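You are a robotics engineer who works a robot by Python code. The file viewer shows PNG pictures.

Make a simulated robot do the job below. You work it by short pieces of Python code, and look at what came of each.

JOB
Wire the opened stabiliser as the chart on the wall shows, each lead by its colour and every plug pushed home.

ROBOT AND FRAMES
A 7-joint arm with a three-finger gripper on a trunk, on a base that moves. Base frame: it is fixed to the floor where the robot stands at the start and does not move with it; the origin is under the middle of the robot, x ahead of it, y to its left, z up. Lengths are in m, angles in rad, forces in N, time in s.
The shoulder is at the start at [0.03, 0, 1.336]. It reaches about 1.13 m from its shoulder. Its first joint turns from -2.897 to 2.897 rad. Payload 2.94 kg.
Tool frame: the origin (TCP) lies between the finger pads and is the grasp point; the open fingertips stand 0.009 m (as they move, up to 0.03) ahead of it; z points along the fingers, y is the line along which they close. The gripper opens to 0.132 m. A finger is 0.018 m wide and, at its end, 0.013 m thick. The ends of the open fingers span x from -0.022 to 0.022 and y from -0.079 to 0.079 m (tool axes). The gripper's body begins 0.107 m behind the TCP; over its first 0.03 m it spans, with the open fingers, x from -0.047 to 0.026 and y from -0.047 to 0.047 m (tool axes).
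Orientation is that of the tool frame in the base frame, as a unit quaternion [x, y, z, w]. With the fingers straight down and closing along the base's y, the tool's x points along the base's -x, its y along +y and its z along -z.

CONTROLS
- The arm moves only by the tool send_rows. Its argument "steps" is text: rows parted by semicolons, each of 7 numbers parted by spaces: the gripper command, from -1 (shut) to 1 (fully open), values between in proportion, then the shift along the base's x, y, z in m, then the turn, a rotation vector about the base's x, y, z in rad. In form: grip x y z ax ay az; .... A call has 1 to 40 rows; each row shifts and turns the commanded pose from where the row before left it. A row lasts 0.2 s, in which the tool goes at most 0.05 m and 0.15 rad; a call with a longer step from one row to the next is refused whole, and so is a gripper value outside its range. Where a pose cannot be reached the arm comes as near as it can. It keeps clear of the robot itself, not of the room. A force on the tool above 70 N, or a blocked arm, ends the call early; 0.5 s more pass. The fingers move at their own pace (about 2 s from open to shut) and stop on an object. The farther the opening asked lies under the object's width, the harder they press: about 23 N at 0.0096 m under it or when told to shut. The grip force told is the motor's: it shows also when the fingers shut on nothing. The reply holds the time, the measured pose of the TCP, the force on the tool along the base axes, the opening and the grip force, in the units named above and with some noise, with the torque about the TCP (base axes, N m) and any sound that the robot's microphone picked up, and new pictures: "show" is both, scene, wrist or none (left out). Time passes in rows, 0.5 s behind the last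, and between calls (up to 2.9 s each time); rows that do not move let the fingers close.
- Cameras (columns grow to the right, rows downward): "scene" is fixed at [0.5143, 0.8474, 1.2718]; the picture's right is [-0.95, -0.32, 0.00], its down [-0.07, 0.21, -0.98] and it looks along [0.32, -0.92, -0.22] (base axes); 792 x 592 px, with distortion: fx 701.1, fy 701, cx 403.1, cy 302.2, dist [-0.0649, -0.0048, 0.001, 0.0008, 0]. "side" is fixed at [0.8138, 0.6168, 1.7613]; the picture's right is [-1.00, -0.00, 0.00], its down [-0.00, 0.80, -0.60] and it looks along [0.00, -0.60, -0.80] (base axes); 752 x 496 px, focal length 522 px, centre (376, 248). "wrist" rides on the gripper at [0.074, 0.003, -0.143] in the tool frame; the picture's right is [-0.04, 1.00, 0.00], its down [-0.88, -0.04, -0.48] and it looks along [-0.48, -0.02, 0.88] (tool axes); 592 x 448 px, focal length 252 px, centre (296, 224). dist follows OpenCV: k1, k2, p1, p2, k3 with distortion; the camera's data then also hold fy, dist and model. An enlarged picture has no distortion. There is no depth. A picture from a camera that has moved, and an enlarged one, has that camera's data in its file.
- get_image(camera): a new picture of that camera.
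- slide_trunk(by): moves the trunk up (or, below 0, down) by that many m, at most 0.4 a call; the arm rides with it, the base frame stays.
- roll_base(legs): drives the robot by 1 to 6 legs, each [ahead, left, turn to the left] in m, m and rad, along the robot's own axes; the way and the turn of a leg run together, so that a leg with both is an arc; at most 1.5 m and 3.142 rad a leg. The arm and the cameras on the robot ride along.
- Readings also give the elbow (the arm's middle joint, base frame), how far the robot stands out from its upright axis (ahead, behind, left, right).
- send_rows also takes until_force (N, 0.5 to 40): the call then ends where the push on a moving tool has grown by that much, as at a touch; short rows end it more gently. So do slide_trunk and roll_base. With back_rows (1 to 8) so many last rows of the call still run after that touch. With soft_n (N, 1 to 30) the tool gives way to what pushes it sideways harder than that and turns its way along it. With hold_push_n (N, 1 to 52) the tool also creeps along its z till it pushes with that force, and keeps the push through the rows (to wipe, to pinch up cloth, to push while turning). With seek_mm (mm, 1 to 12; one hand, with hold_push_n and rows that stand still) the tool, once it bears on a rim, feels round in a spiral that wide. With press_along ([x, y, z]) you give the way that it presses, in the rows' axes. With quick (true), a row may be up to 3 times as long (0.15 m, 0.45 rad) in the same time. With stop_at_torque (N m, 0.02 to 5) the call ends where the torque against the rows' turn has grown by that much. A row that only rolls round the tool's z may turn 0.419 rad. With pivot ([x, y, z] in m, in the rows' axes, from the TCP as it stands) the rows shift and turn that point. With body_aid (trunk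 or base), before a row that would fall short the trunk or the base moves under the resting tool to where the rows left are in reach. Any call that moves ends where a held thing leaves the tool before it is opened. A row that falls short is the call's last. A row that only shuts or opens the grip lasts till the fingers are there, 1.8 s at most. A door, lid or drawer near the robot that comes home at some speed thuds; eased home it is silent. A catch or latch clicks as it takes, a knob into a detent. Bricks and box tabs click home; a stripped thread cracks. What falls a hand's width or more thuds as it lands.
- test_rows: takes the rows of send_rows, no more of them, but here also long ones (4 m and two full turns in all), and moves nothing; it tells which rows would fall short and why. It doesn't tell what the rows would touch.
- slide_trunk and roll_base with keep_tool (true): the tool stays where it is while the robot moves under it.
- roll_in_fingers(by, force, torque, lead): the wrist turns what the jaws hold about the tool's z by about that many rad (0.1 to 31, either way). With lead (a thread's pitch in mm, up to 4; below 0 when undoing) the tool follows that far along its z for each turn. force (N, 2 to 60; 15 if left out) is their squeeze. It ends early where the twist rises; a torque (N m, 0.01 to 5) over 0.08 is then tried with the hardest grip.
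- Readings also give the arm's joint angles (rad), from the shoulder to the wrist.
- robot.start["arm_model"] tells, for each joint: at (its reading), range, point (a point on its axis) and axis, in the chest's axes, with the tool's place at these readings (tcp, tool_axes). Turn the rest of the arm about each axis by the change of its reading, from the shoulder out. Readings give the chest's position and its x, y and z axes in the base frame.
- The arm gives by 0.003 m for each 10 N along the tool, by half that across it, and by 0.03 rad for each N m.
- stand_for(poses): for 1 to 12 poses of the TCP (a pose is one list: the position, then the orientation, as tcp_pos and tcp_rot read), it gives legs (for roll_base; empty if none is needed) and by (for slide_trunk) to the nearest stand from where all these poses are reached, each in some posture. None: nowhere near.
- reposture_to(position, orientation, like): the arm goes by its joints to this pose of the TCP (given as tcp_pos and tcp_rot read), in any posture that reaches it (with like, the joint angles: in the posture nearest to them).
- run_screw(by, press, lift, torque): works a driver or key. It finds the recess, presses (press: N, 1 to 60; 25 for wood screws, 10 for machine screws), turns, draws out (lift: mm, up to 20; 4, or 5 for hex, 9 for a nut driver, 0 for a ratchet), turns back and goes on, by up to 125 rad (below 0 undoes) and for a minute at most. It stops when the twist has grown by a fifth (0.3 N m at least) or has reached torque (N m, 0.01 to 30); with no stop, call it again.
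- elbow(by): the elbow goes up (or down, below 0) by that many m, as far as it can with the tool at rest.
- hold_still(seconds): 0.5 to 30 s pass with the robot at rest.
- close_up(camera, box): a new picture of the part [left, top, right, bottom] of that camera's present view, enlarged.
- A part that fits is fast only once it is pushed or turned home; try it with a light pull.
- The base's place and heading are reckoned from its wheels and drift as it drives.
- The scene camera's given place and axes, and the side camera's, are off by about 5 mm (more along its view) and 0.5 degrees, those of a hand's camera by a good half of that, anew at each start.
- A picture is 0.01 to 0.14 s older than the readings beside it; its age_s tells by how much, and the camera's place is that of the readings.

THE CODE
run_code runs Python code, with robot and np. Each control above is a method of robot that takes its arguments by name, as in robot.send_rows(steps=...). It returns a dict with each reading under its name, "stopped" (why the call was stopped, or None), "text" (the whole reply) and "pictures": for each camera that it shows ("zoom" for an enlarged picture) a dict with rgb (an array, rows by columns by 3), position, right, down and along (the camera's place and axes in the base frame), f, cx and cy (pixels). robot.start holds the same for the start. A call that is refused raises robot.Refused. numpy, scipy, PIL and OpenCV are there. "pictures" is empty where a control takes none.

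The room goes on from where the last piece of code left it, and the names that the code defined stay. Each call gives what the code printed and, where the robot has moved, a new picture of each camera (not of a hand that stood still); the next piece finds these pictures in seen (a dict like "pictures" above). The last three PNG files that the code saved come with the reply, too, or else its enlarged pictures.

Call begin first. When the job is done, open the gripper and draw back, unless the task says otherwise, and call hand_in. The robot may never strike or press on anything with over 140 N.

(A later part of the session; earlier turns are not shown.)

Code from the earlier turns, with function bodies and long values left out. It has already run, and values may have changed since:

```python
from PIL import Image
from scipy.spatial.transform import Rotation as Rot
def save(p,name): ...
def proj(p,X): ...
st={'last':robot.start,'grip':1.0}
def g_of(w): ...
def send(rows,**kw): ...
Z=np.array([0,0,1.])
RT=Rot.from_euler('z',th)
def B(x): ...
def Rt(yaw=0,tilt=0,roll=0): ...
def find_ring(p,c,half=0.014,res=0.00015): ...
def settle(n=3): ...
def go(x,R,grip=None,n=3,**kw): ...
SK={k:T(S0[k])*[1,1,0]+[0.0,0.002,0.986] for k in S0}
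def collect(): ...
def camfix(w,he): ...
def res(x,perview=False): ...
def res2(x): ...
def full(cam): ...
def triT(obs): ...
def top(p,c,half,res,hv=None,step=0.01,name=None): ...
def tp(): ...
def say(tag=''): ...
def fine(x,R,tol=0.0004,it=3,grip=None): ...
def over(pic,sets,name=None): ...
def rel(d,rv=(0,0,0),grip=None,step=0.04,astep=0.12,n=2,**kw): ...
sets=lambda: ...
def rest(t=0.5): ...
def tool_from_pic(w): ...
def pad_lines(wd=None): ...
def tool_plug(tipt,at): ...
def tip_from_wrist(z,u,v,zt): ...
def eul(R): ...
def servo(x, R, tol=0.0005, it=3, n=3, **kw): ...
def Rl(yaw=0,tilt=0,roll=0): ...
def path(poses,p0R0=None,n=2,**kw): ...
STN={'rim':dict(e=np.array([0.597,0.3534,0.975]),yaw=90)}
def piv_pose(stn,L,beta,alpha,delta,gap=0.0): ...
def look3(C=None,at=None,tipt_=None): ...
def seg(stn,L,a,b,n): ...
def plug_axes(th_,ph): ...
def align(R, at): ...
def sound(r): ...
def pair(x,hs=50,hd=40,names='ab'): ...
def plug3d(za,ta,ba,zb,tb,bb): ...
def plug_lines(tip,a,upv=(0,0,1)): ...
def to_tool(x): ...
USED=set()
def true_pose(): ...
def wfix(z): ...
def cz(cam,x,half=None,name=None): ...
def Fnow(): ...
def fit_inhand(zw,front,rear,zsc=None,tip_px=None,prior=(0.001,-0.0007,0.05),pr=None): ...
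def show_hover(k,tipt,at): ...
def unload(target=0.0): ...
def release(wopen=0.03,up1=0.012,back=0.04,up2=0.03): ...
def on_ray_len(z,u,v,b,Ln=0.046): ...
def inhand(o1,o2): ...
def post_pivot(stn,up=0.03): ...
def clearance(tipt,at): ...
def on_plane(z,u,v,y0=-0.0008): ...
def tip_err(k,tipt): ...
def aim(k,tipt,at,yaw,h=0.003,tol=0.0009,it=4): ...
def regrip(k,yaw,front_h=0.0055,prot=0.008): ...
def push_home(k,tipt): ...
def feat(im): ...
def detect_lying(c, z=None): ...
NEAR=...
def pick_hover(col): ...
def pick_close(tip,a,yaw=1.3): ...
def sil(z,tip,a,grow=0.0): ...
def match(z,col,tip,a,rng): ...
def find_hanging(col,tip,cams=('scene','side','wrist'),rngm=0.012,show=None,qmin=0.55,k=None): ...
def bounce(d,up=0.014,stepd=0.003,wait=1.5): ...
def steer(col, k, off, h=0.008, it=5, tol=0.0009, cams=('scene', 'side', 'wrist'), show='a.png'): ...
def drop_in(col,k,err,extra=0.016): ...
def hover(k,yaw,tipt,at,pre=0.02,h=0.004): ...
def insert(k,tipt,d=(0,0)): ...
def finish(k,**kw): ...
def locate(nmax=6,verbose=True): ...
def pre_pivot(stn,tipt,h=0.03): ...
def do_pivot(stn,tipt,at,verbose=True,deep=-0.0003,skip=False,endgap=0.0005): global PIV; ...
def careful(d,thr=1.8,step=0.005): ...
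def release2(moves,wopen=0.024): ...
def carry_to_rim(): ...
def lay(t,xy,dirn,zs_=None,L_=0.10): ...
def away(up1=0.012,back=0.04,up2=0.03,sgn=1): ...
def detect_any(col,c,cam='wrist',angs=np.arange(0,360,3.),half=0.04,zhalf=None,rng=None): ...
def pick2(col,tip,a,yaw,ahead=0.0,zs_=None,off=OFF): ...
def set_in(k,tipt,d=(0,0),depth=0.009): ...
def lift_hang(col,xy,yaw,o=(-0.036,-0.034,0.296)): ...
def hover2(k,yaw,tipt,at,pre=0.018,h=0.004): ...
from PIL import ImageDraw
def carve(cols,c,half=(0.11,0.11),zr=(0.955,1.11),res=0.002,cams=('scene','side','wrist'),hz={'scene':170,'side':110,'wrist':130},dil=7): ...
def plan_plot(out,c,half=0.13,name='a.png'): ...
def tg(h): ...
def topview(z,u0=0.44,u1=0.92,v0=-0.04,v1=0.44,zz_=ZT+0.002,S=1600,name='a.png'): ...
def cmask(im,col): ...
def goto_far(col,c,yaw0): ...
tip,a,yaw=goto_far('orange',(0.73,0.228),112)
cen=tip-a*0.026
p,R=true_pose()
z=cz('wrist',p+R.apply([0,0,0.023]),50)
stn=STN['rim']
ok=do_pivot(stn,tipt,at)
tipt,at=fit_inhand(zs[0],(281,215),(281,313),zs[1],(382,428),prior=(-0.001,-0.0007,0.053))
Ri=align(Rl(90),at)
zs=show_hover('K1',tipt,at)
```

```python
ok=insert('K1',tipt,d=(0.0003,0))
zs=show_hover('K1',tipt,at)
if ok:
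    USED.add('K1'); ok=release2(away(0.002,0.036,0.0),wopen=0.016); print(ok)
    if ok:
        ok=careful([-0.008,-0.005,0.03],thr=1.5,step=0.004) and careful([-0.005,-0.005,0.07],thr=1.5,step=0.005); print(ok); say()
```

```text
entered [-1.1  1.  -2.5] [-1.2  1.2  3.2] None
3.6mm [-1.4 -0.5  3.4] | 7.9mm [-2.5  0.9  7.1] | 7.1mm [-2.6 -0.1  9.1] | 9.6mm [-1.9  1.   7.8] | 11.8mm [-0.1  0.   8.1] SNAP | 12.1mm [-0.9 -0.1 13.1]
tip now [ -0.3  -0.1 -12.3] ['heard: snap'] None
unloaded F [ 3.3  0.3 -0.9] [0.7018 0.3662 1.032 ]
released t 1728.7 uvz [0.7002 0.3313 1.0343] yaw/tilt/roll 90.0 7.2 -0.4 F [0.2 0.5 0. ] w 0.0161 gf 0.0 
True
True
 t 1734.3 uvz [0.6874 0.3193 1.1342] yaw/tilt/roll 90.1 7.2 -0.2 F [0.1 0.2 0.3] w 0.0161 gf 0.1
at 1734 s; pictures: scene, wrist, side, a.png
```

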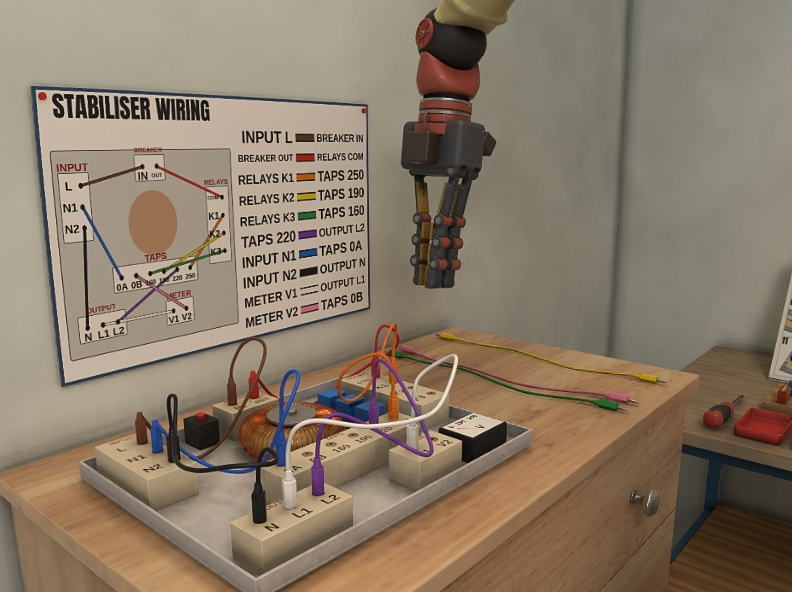

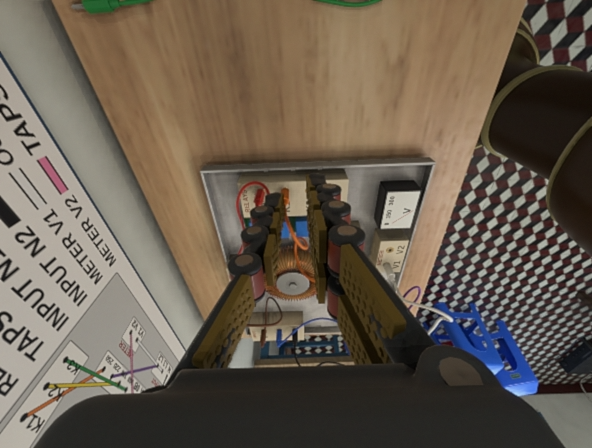

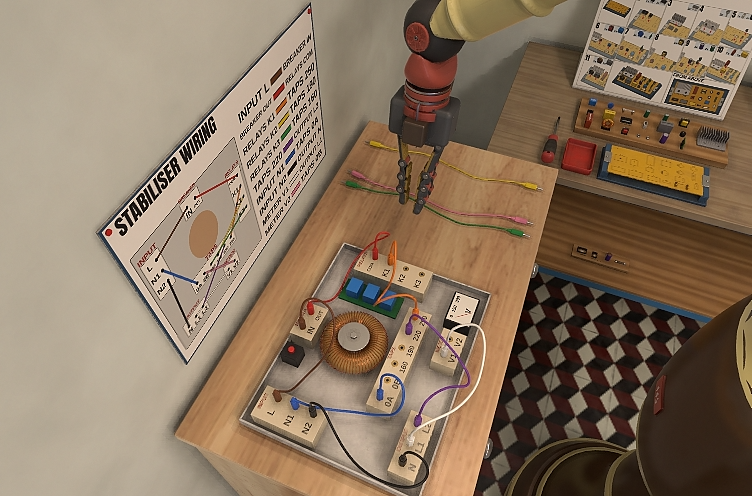

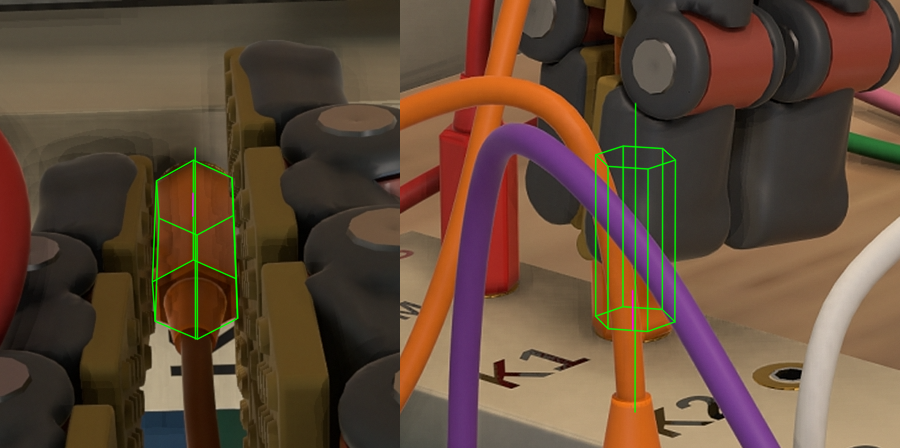

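```python
def seat_sheet(keys,cams=('scene','side'),name='a.png'):
    rows=[]
    for cam in cams:
        ims=[]
        for k in keys:
            z=cz(cam,SK[k]+Z*0.012,{'scene':45,'side':42,'wrist':50}[cam]); im=over(z,[(plug_lines(SK[k]-Z*0.014,-Z)[:2],(0,255,0))])
            u,v=proj(z,B(SK[k]+Z*0.012)); H,W=im.shape[:2]; u=int(np.clip(u,100,W-100)); v=int(np.clip(v,160,H-160))
            t_=Image.fromarray(im[v-160:v+160,u-100:u+100].copy()); ImageDraw.Draw(t_).text((4,4),k,fill=(255,255,255)); ims.append(np.array(t_))
        rows.append(np.hstack(ims))
    save(np.vstack(rows),name)
go([0.66,0.27,1.16],Rt(90,25),step=0.02,n=3); st['corr']=(np.zeros(3),Rot.identity()); locate()
seat_sheet(['COM','K1','250','220'],cams=('scene','side','wrist'))
go([0.70,0.36,1.25],Rt(20),step=0.025,n=3); st['corr']=(np.zeros(3),Rot.identity()); locate()
out,pics=carve(['orange','purple','red'],(0.66,0.45),half=(0.11,0.13),zr=(1.01,1.16),dil=5); plan_plot(out,(0.66,0.46),half=0.14,name='b.png')
```

```text
locate 3 d mm [-1.   0.2  0.1] rot deg [ 0.05  0.07 -0.06] rms 0.21
locate 5 d mm [0.4 0.2 0.3] rot deg [ 0.01 -0.01  0.  ] rms 0.08
at 1739 s; pictures: scene, wrist, side, a.png, b.png
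```

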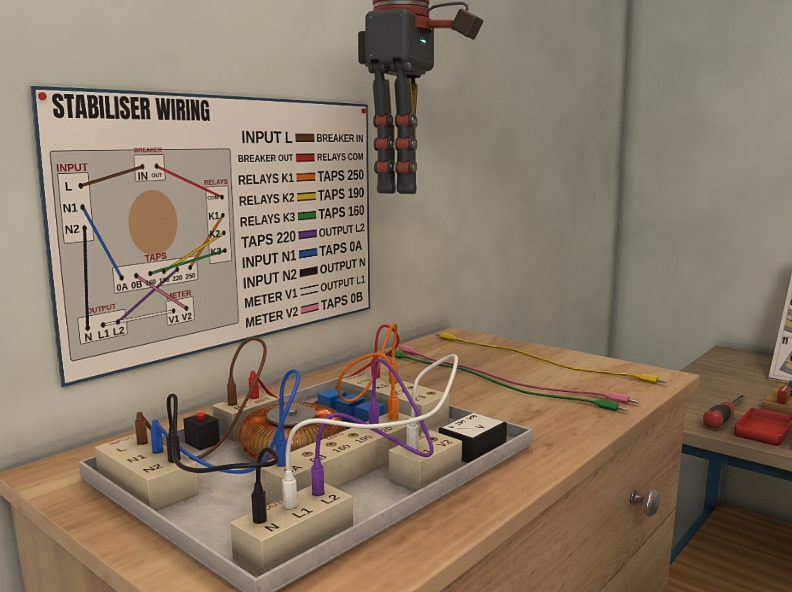

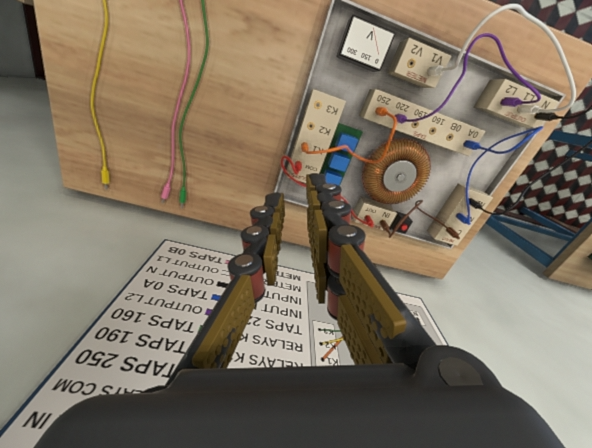

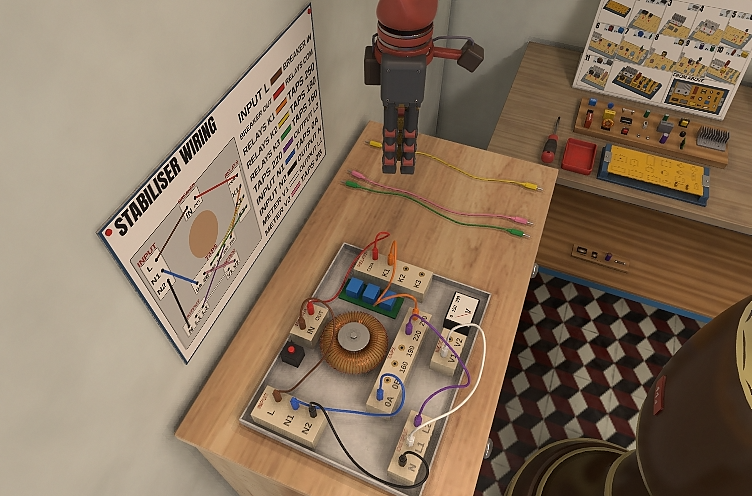

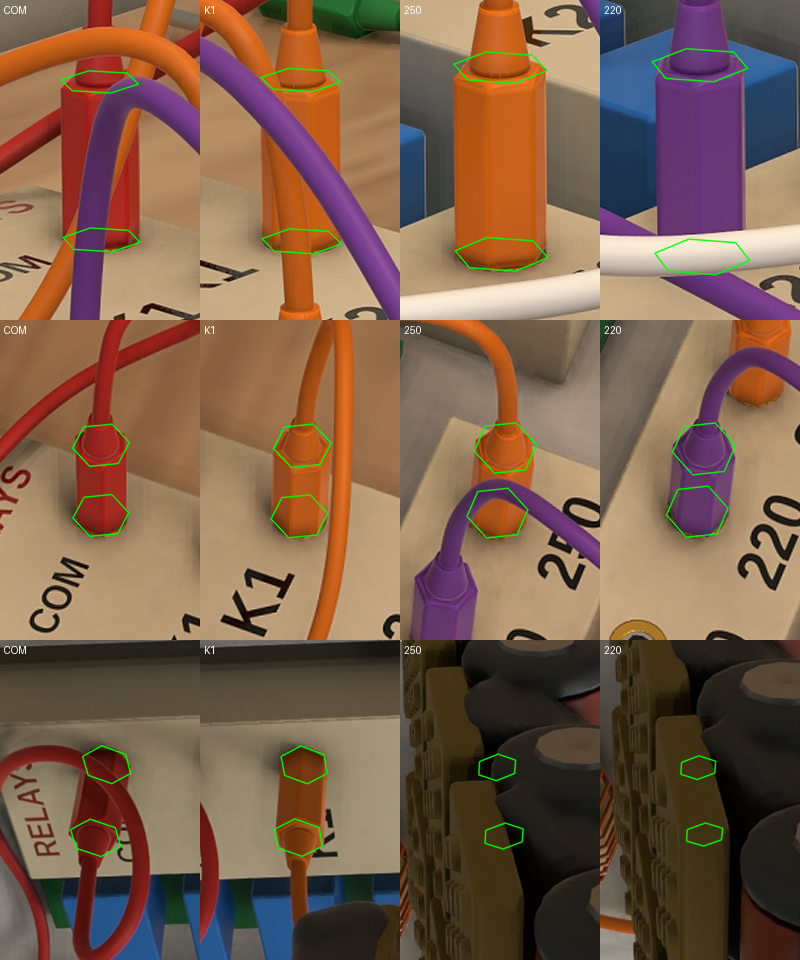

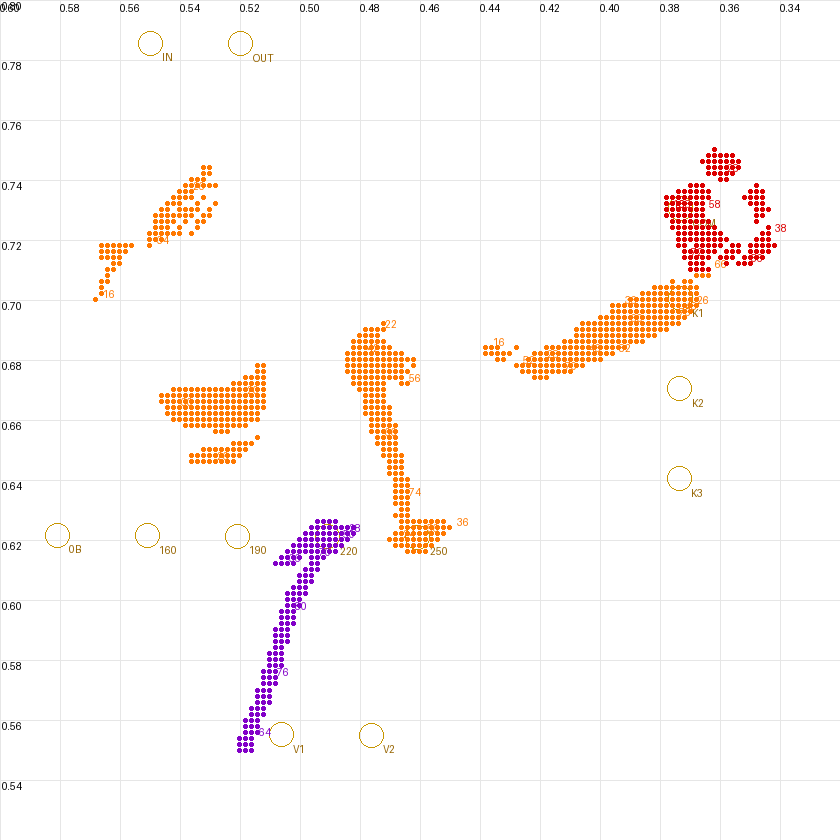

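```python
def near_to_rim(col):
    go([0.53,NEAR[col][1]+0.02,1.17],Rt(1),step=0.03,astep=0.14,n=0,grip=g_of(0.02))
    tip,a,yaw,zz=pick_hover(col)
    assert abs(yaw)<8 and np.linalg.norm(tip[:2]-np.array(NEAR[col][:2]))<0.010
    tipt,at=pick_close(tip,a)
    p,R=true_pose(); z=cz('wrist',p+R.apply([0,0,0.023]),50); save(over(z,[(tool_plug(tipt,at),(0,255,255) if col=='green' else (0,255,0))]),'c.png')
    return tipt,at
tipt,at=near_to_rim('yellow')
go([0.53,0.05,1.17],Rt(2),step=0.018,n=0)
go([0.66,0.06,1.34],Rt(5),step=0.015,n=0)
go([0.65,0.21,1.345],Rt(10),step=0.010,n=3)
go([0.645,0.215,1.30],Rt(10),step=0.008,n=0)
go([0.57,0.27,1.16],Rt(35),step=0.012,astep=0.08,n=0)
go([0.597,0.35,1.09],Rt(90),step=0.012,astep=0.1,n=0)
stn=STN['rim']; pre_pivot(stn,tipt); say()
```

```text
yellow [0.484  0.0451 0.957 ] 1.0 quality 0.92
before closing: tip in tool [ 0.0282 -0.0018  0.0209] q 0.90 F [-0.1 -0.1 -0.4]
picked t 1753.5 uvz [0.5138 0.0477 1.0046] yaw/tilt/roll 1.5 0.4 0.2 F [0.2 0.1 0.1] w 0.0116 gf 11.1 
locate 2 d mm [-0.4  1.4  1.3] rot deg [0.01 0.02 0.01] rms 0.31
 t 1776.3 uvz [0.5962 0.3608 1.0417] yaw/tilt/roll 90.4 48.9 -0.2 F [ 0.2 -0.1 -0.2] w 0.0116 gf 11.3
at 1776 s; pictures: scene, wrist, side, c.png
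```

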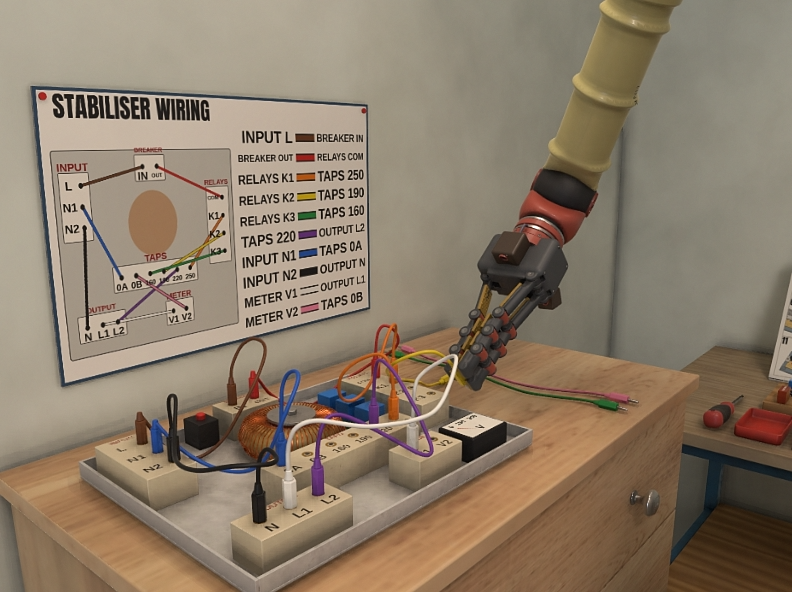

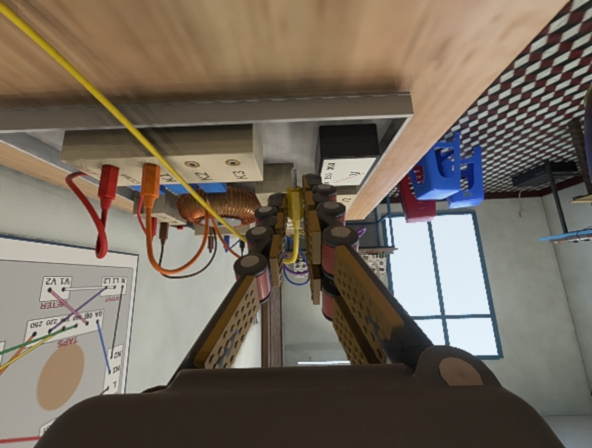

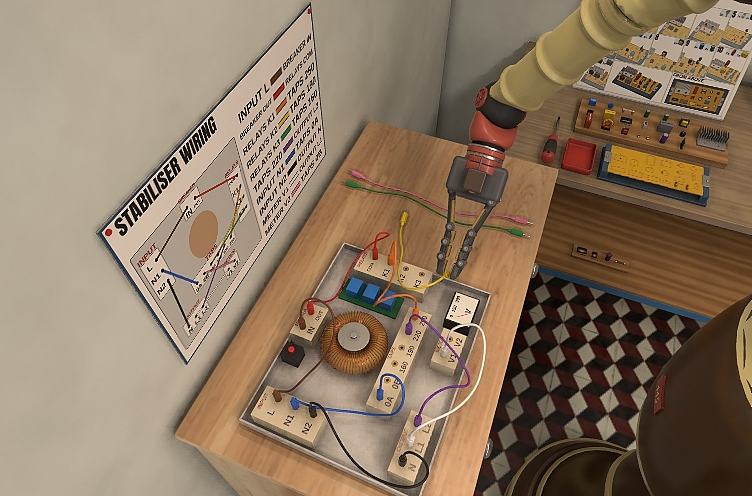

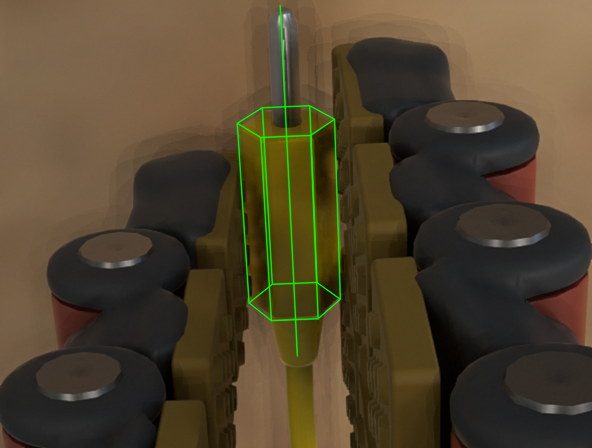

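```python
ok=do_pivot(stn,tipt,at)
if ok: zs=post_pivot(stn)
```

```text
start err [ 0.4 -1.6 -1.8] F [-0.3  0.1  0.1] | 20: err [-1.1  5.7 -0.8] F [ 0.6  8.2 -1.5] w 0.0116 | 42: err [ 1.3  0.5 -0.6] F [-0.1  3.4  0.6] w 0.0100 | 66: err [1.1 0.5 1.2] F [-0.2  2.  -0.5] w 0.0100 | 90: err [ 0.5  1.4 -1.1] F [-0.3 -0.1 -0.2] w 0.0100
 t 1792.1 uvz [0.5975 0.3601 1.0452] yaw/tilt/roll 90.1 -0.4 0.4 F [-0.1 -0.1 -0.2] w 0.01 gf 22.5 
locate 2 d mm [-1.4 -1.4 -0.8] rot deg [-0.01  0.02 -0.02] rms 0.34
at 1792 s; pictures: scene, wrist, side, a.png, b.png
```

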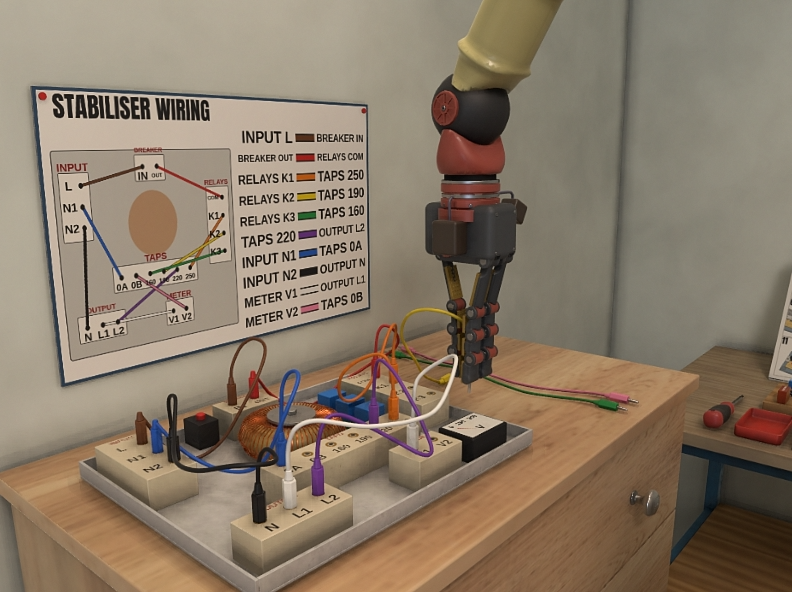

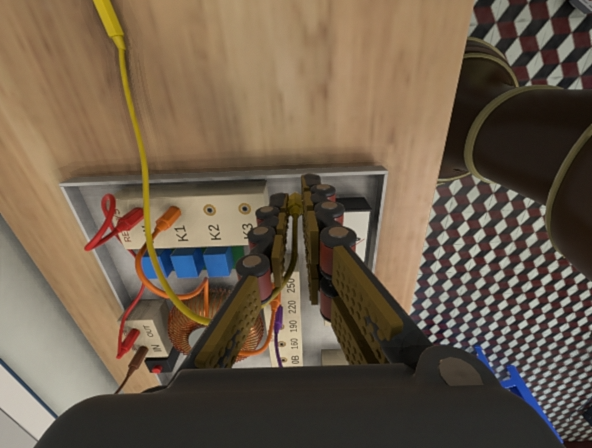

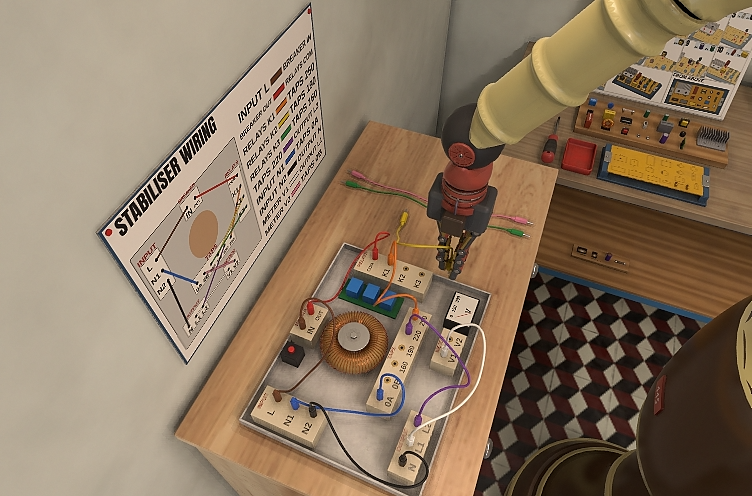

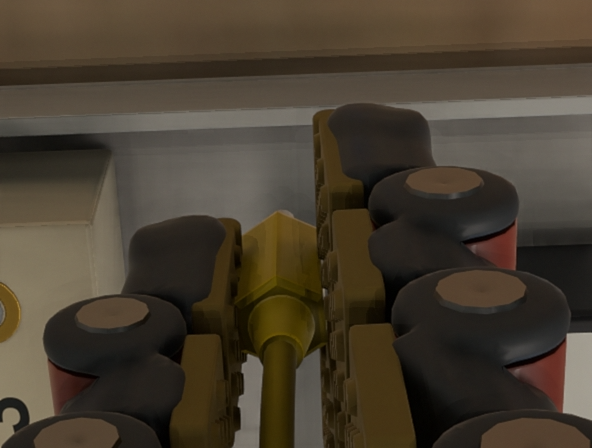

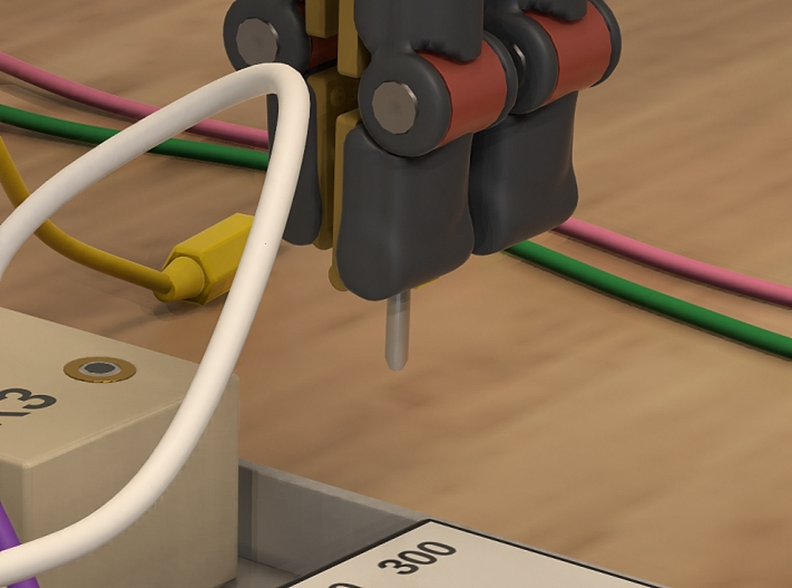

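```python
tipt,at=fit_inhand(zs[0],(279,212),(276,276),zs[1],(396,370),prior=(0.0,-0.0007,0.045)); clearance(tipt,at)
go([0.58,0.29,1.08],Rt(10),step=0.010,astep=0.09,n=0)
go([0.60,0.26,1.14],Rt(-15),step=0.010,astep=0.09,n=0)
go([0.68,0.25,1.25],Rt(-25),step=0.012,astep=0.09,n=0)
go([0.69,0.25,1.32],Rt(-30),step=0.010,astep=0.09,n=0)
go([0.69,0.27,1.32],Rt(-72),step=0.010,astep=0.07,n=0); rest(2.5); say()
st['corr']=(np.zeros(3),Rot.identity()); p,R=true_pose()
t,qs,e=find_hanging('yellow',p+R.apply([-0.038,-0.008,0.282]),rngm=0.03,show='a.png'); print(t,qs,e,None if t is None else R.inv().apply(t-p))
```

```text
tip [ 0.001  -0.0002  0.0451] angles [-3.8872 -0.6716] res [ 0.1 -0.2  0.   0.1 -0.4 -0.1]
lead above front face 3.9 mm, beside axis 19.9
trail above front face 1.0 mm, beside axis -24.0
thumb- above front face 1.8 mm, beside axis -11.1
 t 1808.6 uvz [0.6911 0.2697 1.32  ] yaw/tilt/roll -72.2 -0.1 -0.2 F [-0.   0.  -0.3] w 0.01 gf 23.0 
[0.677  0.2238 1.0401] [0.92, 0.89, 0.79] [0.0002, 0.0002] [-0.04   -0.0257  0.2795]
at 1809 s; pictures: scene, wrist, side, a.png
```

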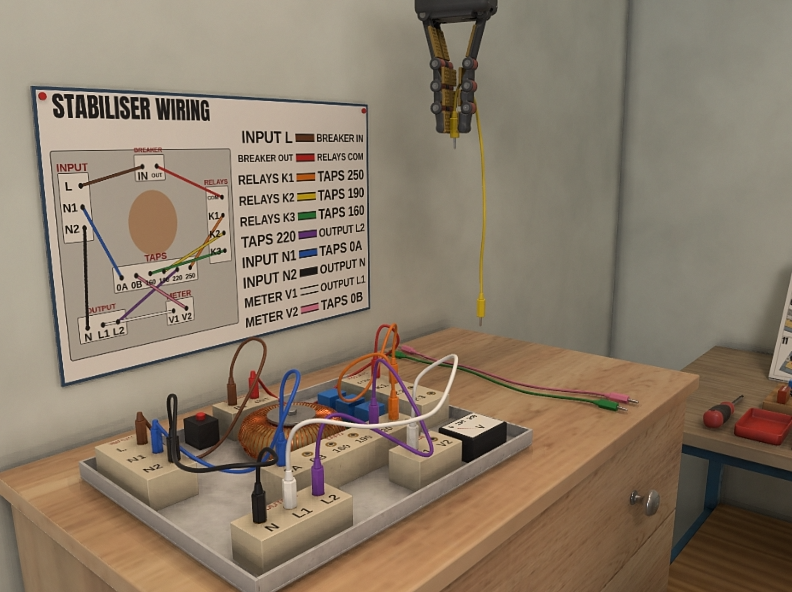

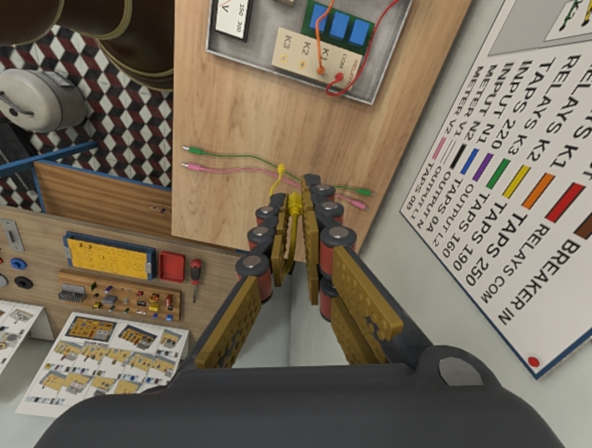

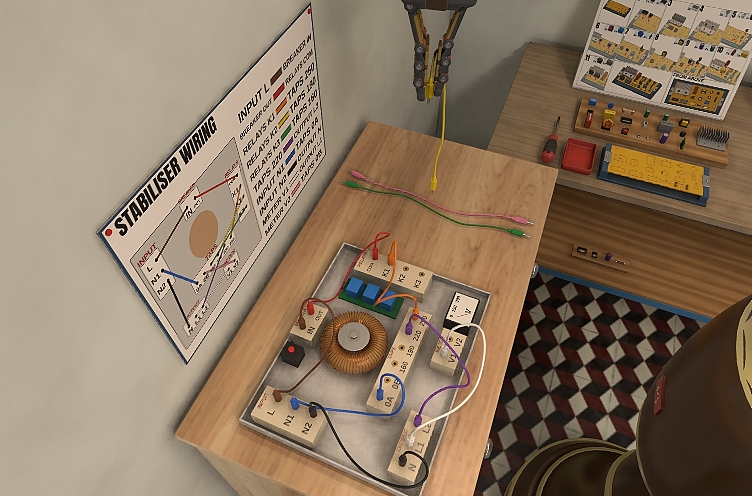

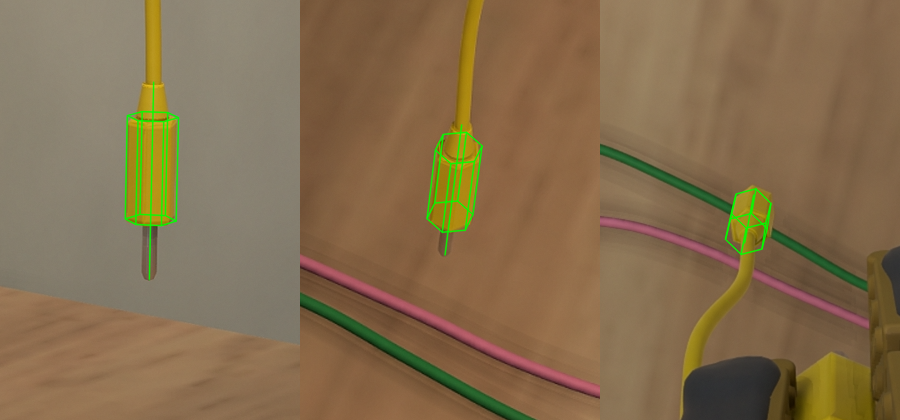

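```python
lay(t,(0.672,0.232),(-0.1,1))
def tip_to(x,yaw,**kw):
    Ri=align(Rl(yaw),at); kw.setdefault('step',0.008); kw.setdefault('astep',0.06); kw.setdefault('n',0)
    r=go(np.array(x)-Ri.apply(tipt),RT*Ri,**kw)
    if r['stopped']: print('stopped',r['stopped'])
    return r
tip_to([0.650,0.41,1.075],-75)
tip_to([0.675,0.465,1.068],-75)
tip_to([0.665,0.52,1.06],-70)
tip_to([0.645,0.535,1.025],-68)
tip_to([0.627,0.527,1.012],-68,n=3); say()
hover2('190',-68,tipt,at,pre=0.014); zs=show_hover('190',tipt,at); say()
```

```text
t 1826.4 uvz [0.6302 0.524  1.0577] yaw/tilt/roll -68.0 -4.0 -0.6 F [-0.   0.1 -0.5] w 0.01 gf 22.4 
locate 4 d mm [-1.1 -0.5 -0.9] rot deg [ 0.03  0.01 -0.06] rms 0.21
tip err mm [-0.8  0.1  5.4] F [0.1 0.  0. ] iters 1
 t 1828.5 uvz [0.6227 0.5168 1.0449] yaw/tilt/roll -68.0 -4.0 -0.6 F [0.1 0.  0. ] w 0.01 gf 22.8
at 1829 s; pictures: scene, wrist, side, a.png
```

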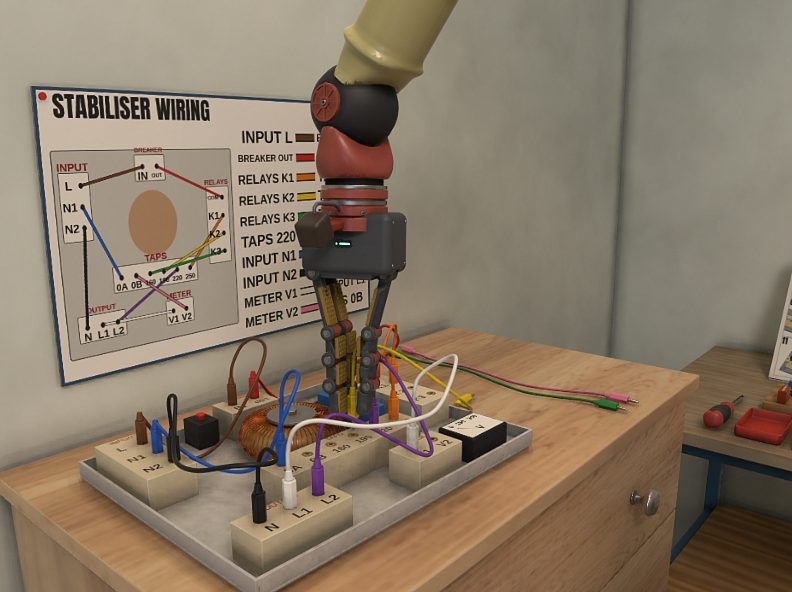

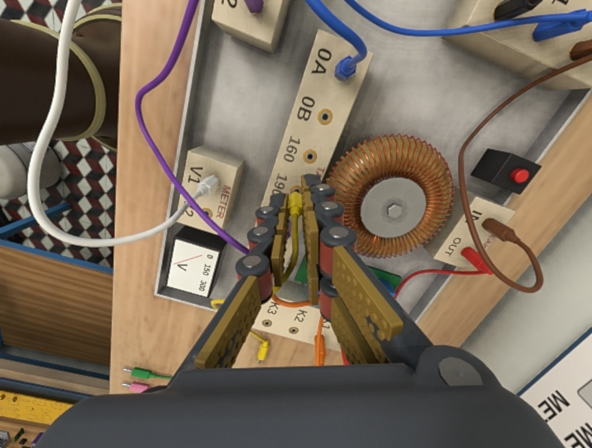

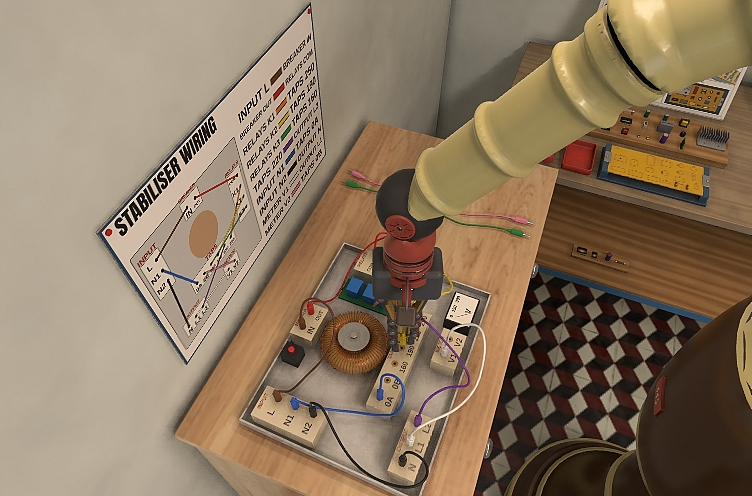

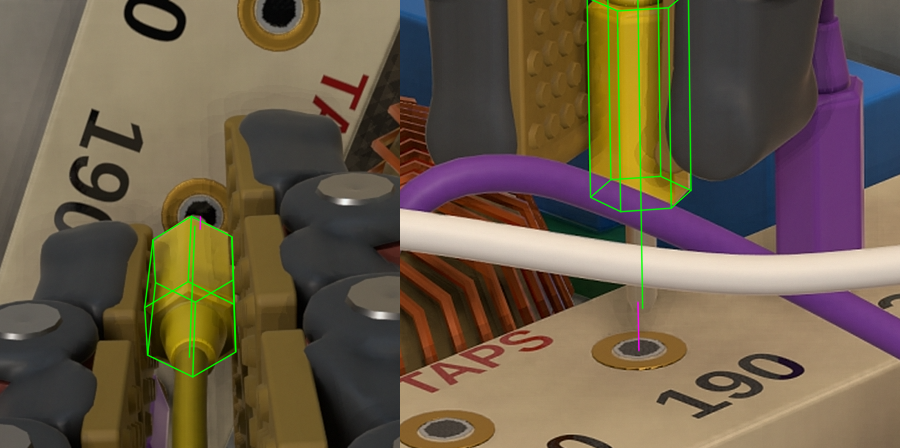

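```python
true_pose()
cz('scene',np.array([0.62,0.42,1.03]),110,'a.png'); cz('wrist',np.array([0.62,0.39,1.03]),110,'b.png'); cz('side',np.array([0.62,0.36,1.0]),70,'c.png')
```

```text
at 1829 s; pictures: a.png, b.png, c.png
```

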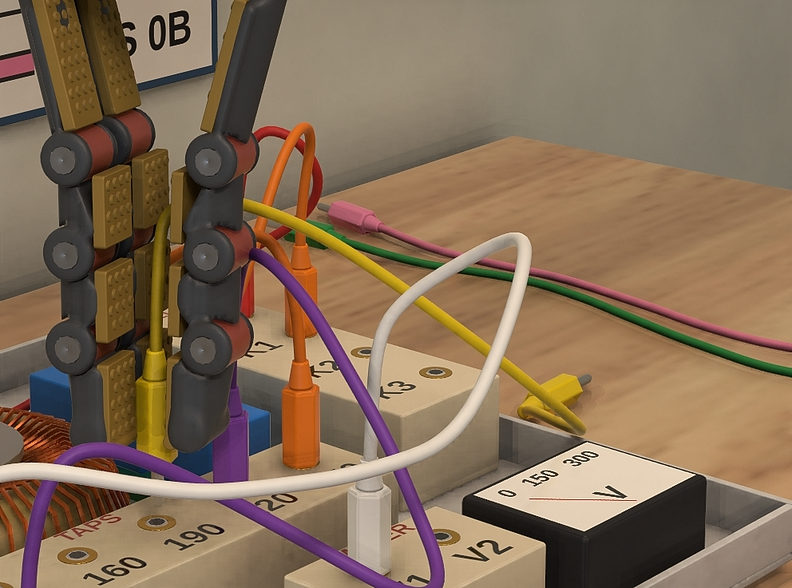

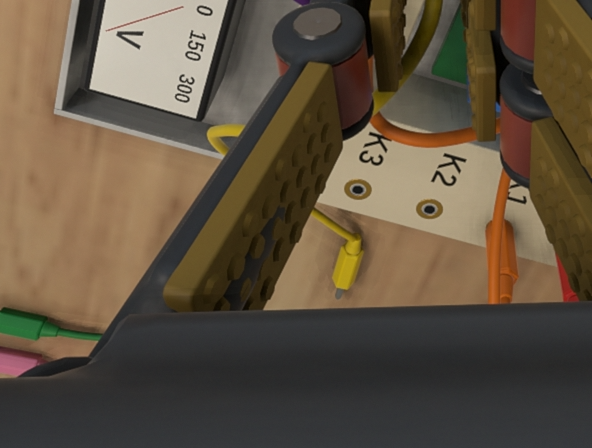

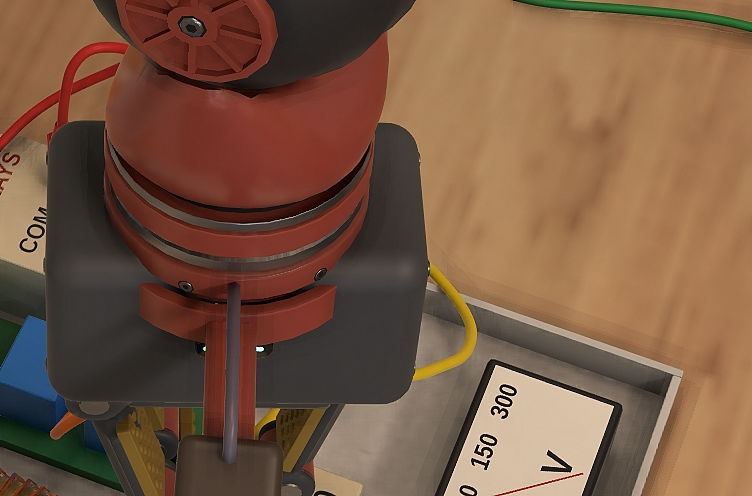

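```python
ok=set_in('190',tipt,d=(0.0006,0.0))
if ok:
    tipt=regrip('190',-68,prot=0.009); at=np.array([0,0,1.])
    zs=show_hover('190',tipt,at); say()
```

```text
entered [ 0.2  0.7 -4. ] [-2.  -1.2  2.7]
set in [-0.5 -0.6 -6.9] [-2.1 -2.1  5.7]
regrip err [ 0.   0.2 -0.4] [0.  0.1 0.2]
 t 1836.8 uvz [0.6225 0.5219 1.0356] yaw/tilt/roll -68.0 -0.2 -0.0 F [0.  0.1 0.2] w 0.0168 gf 0.0
at 1837 s; pictures: scene, wrist, side, a.png
```

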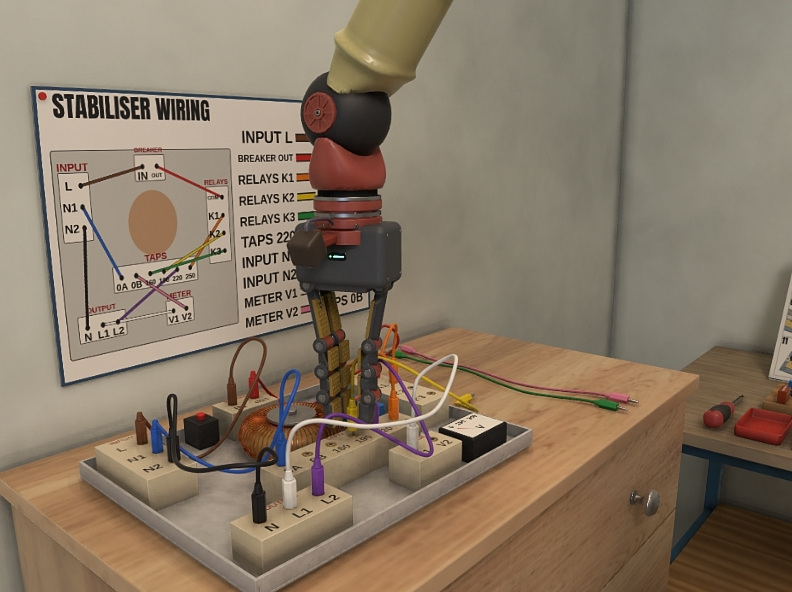

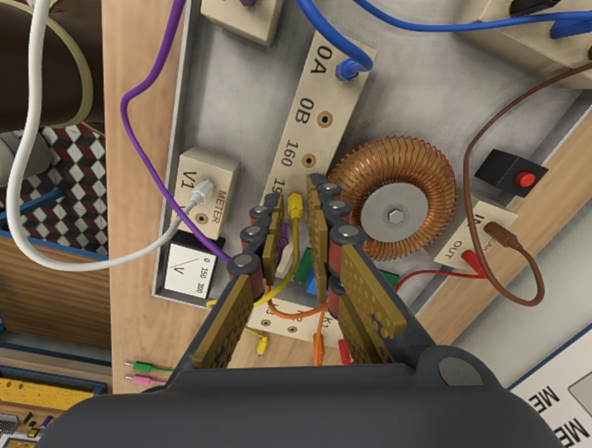

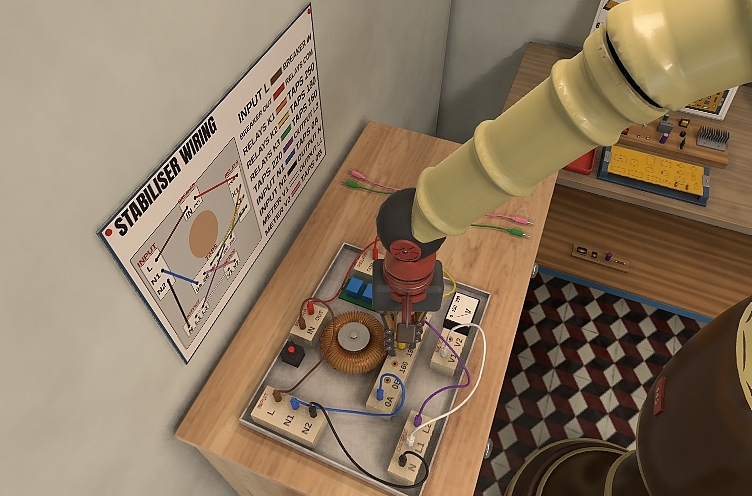

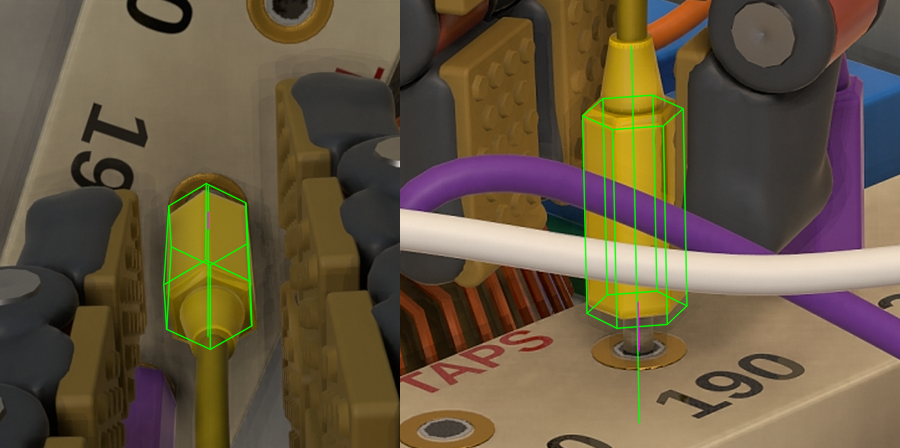

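```python
send([[-1,0,0,0,0,0,0]]*3)
ok=push_home('190',tipt)
if ok:
    USED.add('190'); ok=release2(away(0.002,0.034,0.0),wopen=0.018); print(ok)
    if ok:
        ok=careful([0,0,0.03],thr=1.5,step=0.004) and careful([0,0,0.08],thr=1.5,step=0.005); print(ok); say()
if ok:
    rel([0,-0.02,0.04],step=0.02,n=0); go([0.62,0.40,1.20],Rt(10),step=0.02,astep=0.14,n=0)
    tip,a,yaw=goto_far('yellow',(0.64,0.29),90)
```

```text
0.2mm [-3.  -2.2  5.8] | 1.0mm [-4.4 -2.3  8.5] | 3.7mm [-2.7 -2.5  8.9] | 4.9mm [-2.8 -1.4  8.2] SNAP | 6.0mm [-3.8 -1.1 12.5] | 6.0mm [-4.2 -1.4 17.4]
tip now [ -2.3  -1.  -14.3] ['heard: snap'] None
unloaded F [ 0.2 -2.5  0.9] [0.6212 0.5222 1.0292]
released t 1852.1 uvz [0.6071 0.5534 1.0304] yaw/tilt/roll -67.9 -0.0 0.2 F [ 0.3  0.1 -0.7] w 0.0177 gf 0.0 
True
True
 t 1857.9 uvz [0.6075 0.5536 1.1408] yaw/tilt/roll -67.9 0.1 0.2 F [-0.3 -1.4  0.4] w 0.0177 gf 0.1 
 t 1865.8 uvz [0.6381 0.3108 1.0687] yaw/tilt/roll 89.9 0.1 -0.3 F [ 0.5 -0.2 -0.3] w 0.0196 gf 0.1 
[0.6607 0.2593 0.957 ] [ 0.0698 -0.9976 -0.    ] 94.0 0.9298536315934824
at 1866 s; pictures: scene, wrist, side, a.png
```

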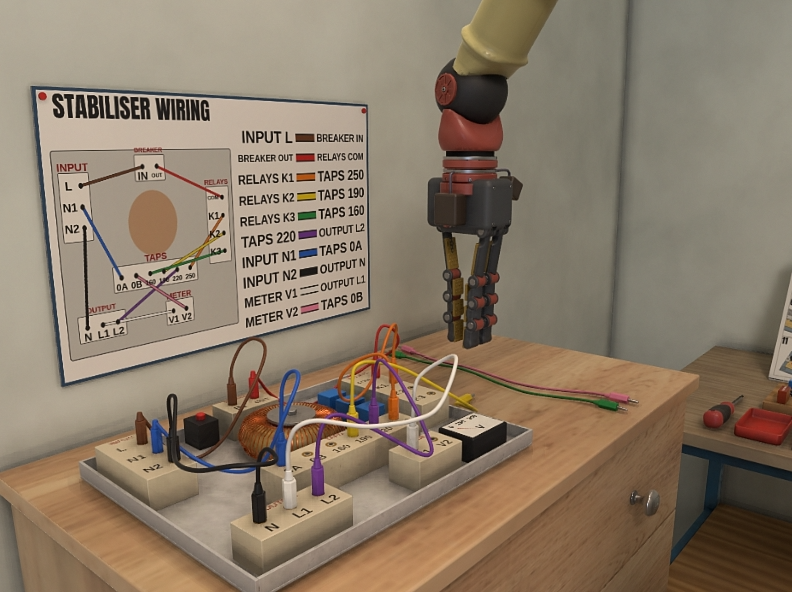

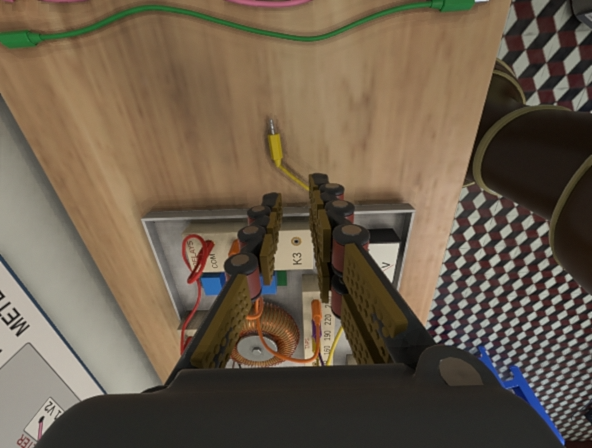

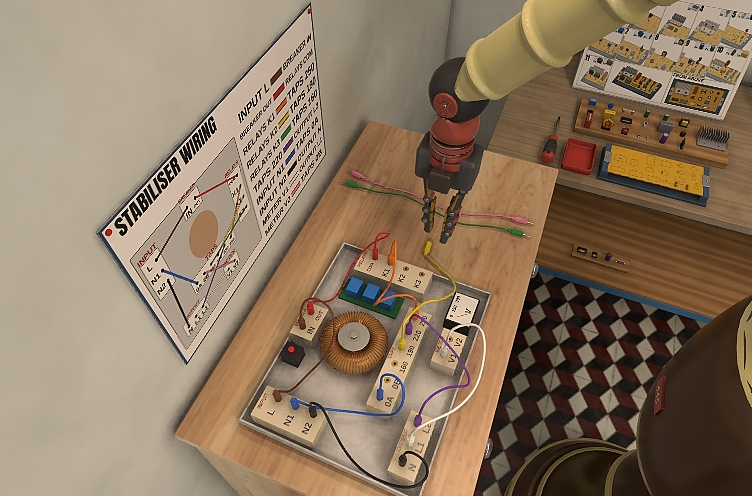

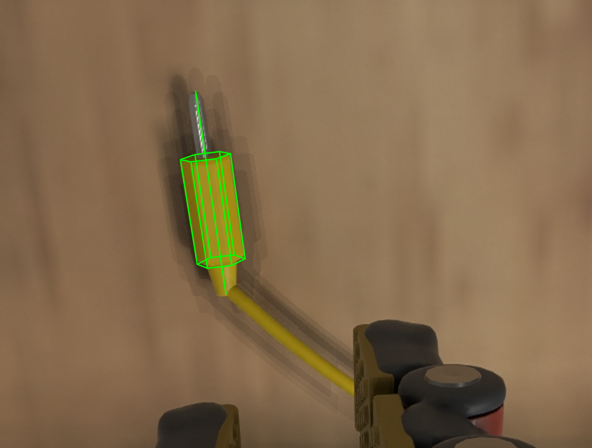

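```python
cen=tip-a*0.026
go([cen[0],cen[1],1.02],Rt(yaw),step=0.012,n=2); true_pose()
tipt,at=pick2('yellow',tip,a,yaw,off=0.0285)
p,R=true_pose(); z=cz('wrist',p+R.apply([0,0,0.023]),50); save(over(z,[(tool_plug(tipt,at),(0,255,0))]),'a.png')
go([0.67,0.28,1.12],Rt(80),step=0.012,astep=0.08,n=3); say()
```

```text
before closing: tip in tool [ 0.0278 -0.001   0.0234] yaw 95.0 q 0.78 F [0.4 0.2 0. ]
picked t 1876.9 uvz [0.6578 0.2878 1.0035] yaw/tilt/roll 94.1 -0.1 -0.1 F [-0.2  0.3 -0.1] w 0.0115 gf 12.1 
 t 1879.6 uvz [0.671  0.2796 1.1194] yaw/tilt/roll 80.2 0.2 0.1 F [0.  0.1 0.3] w 0.0115 gf 11.8
at 1880 s; pictures: scene, wrist, side, a.png
```

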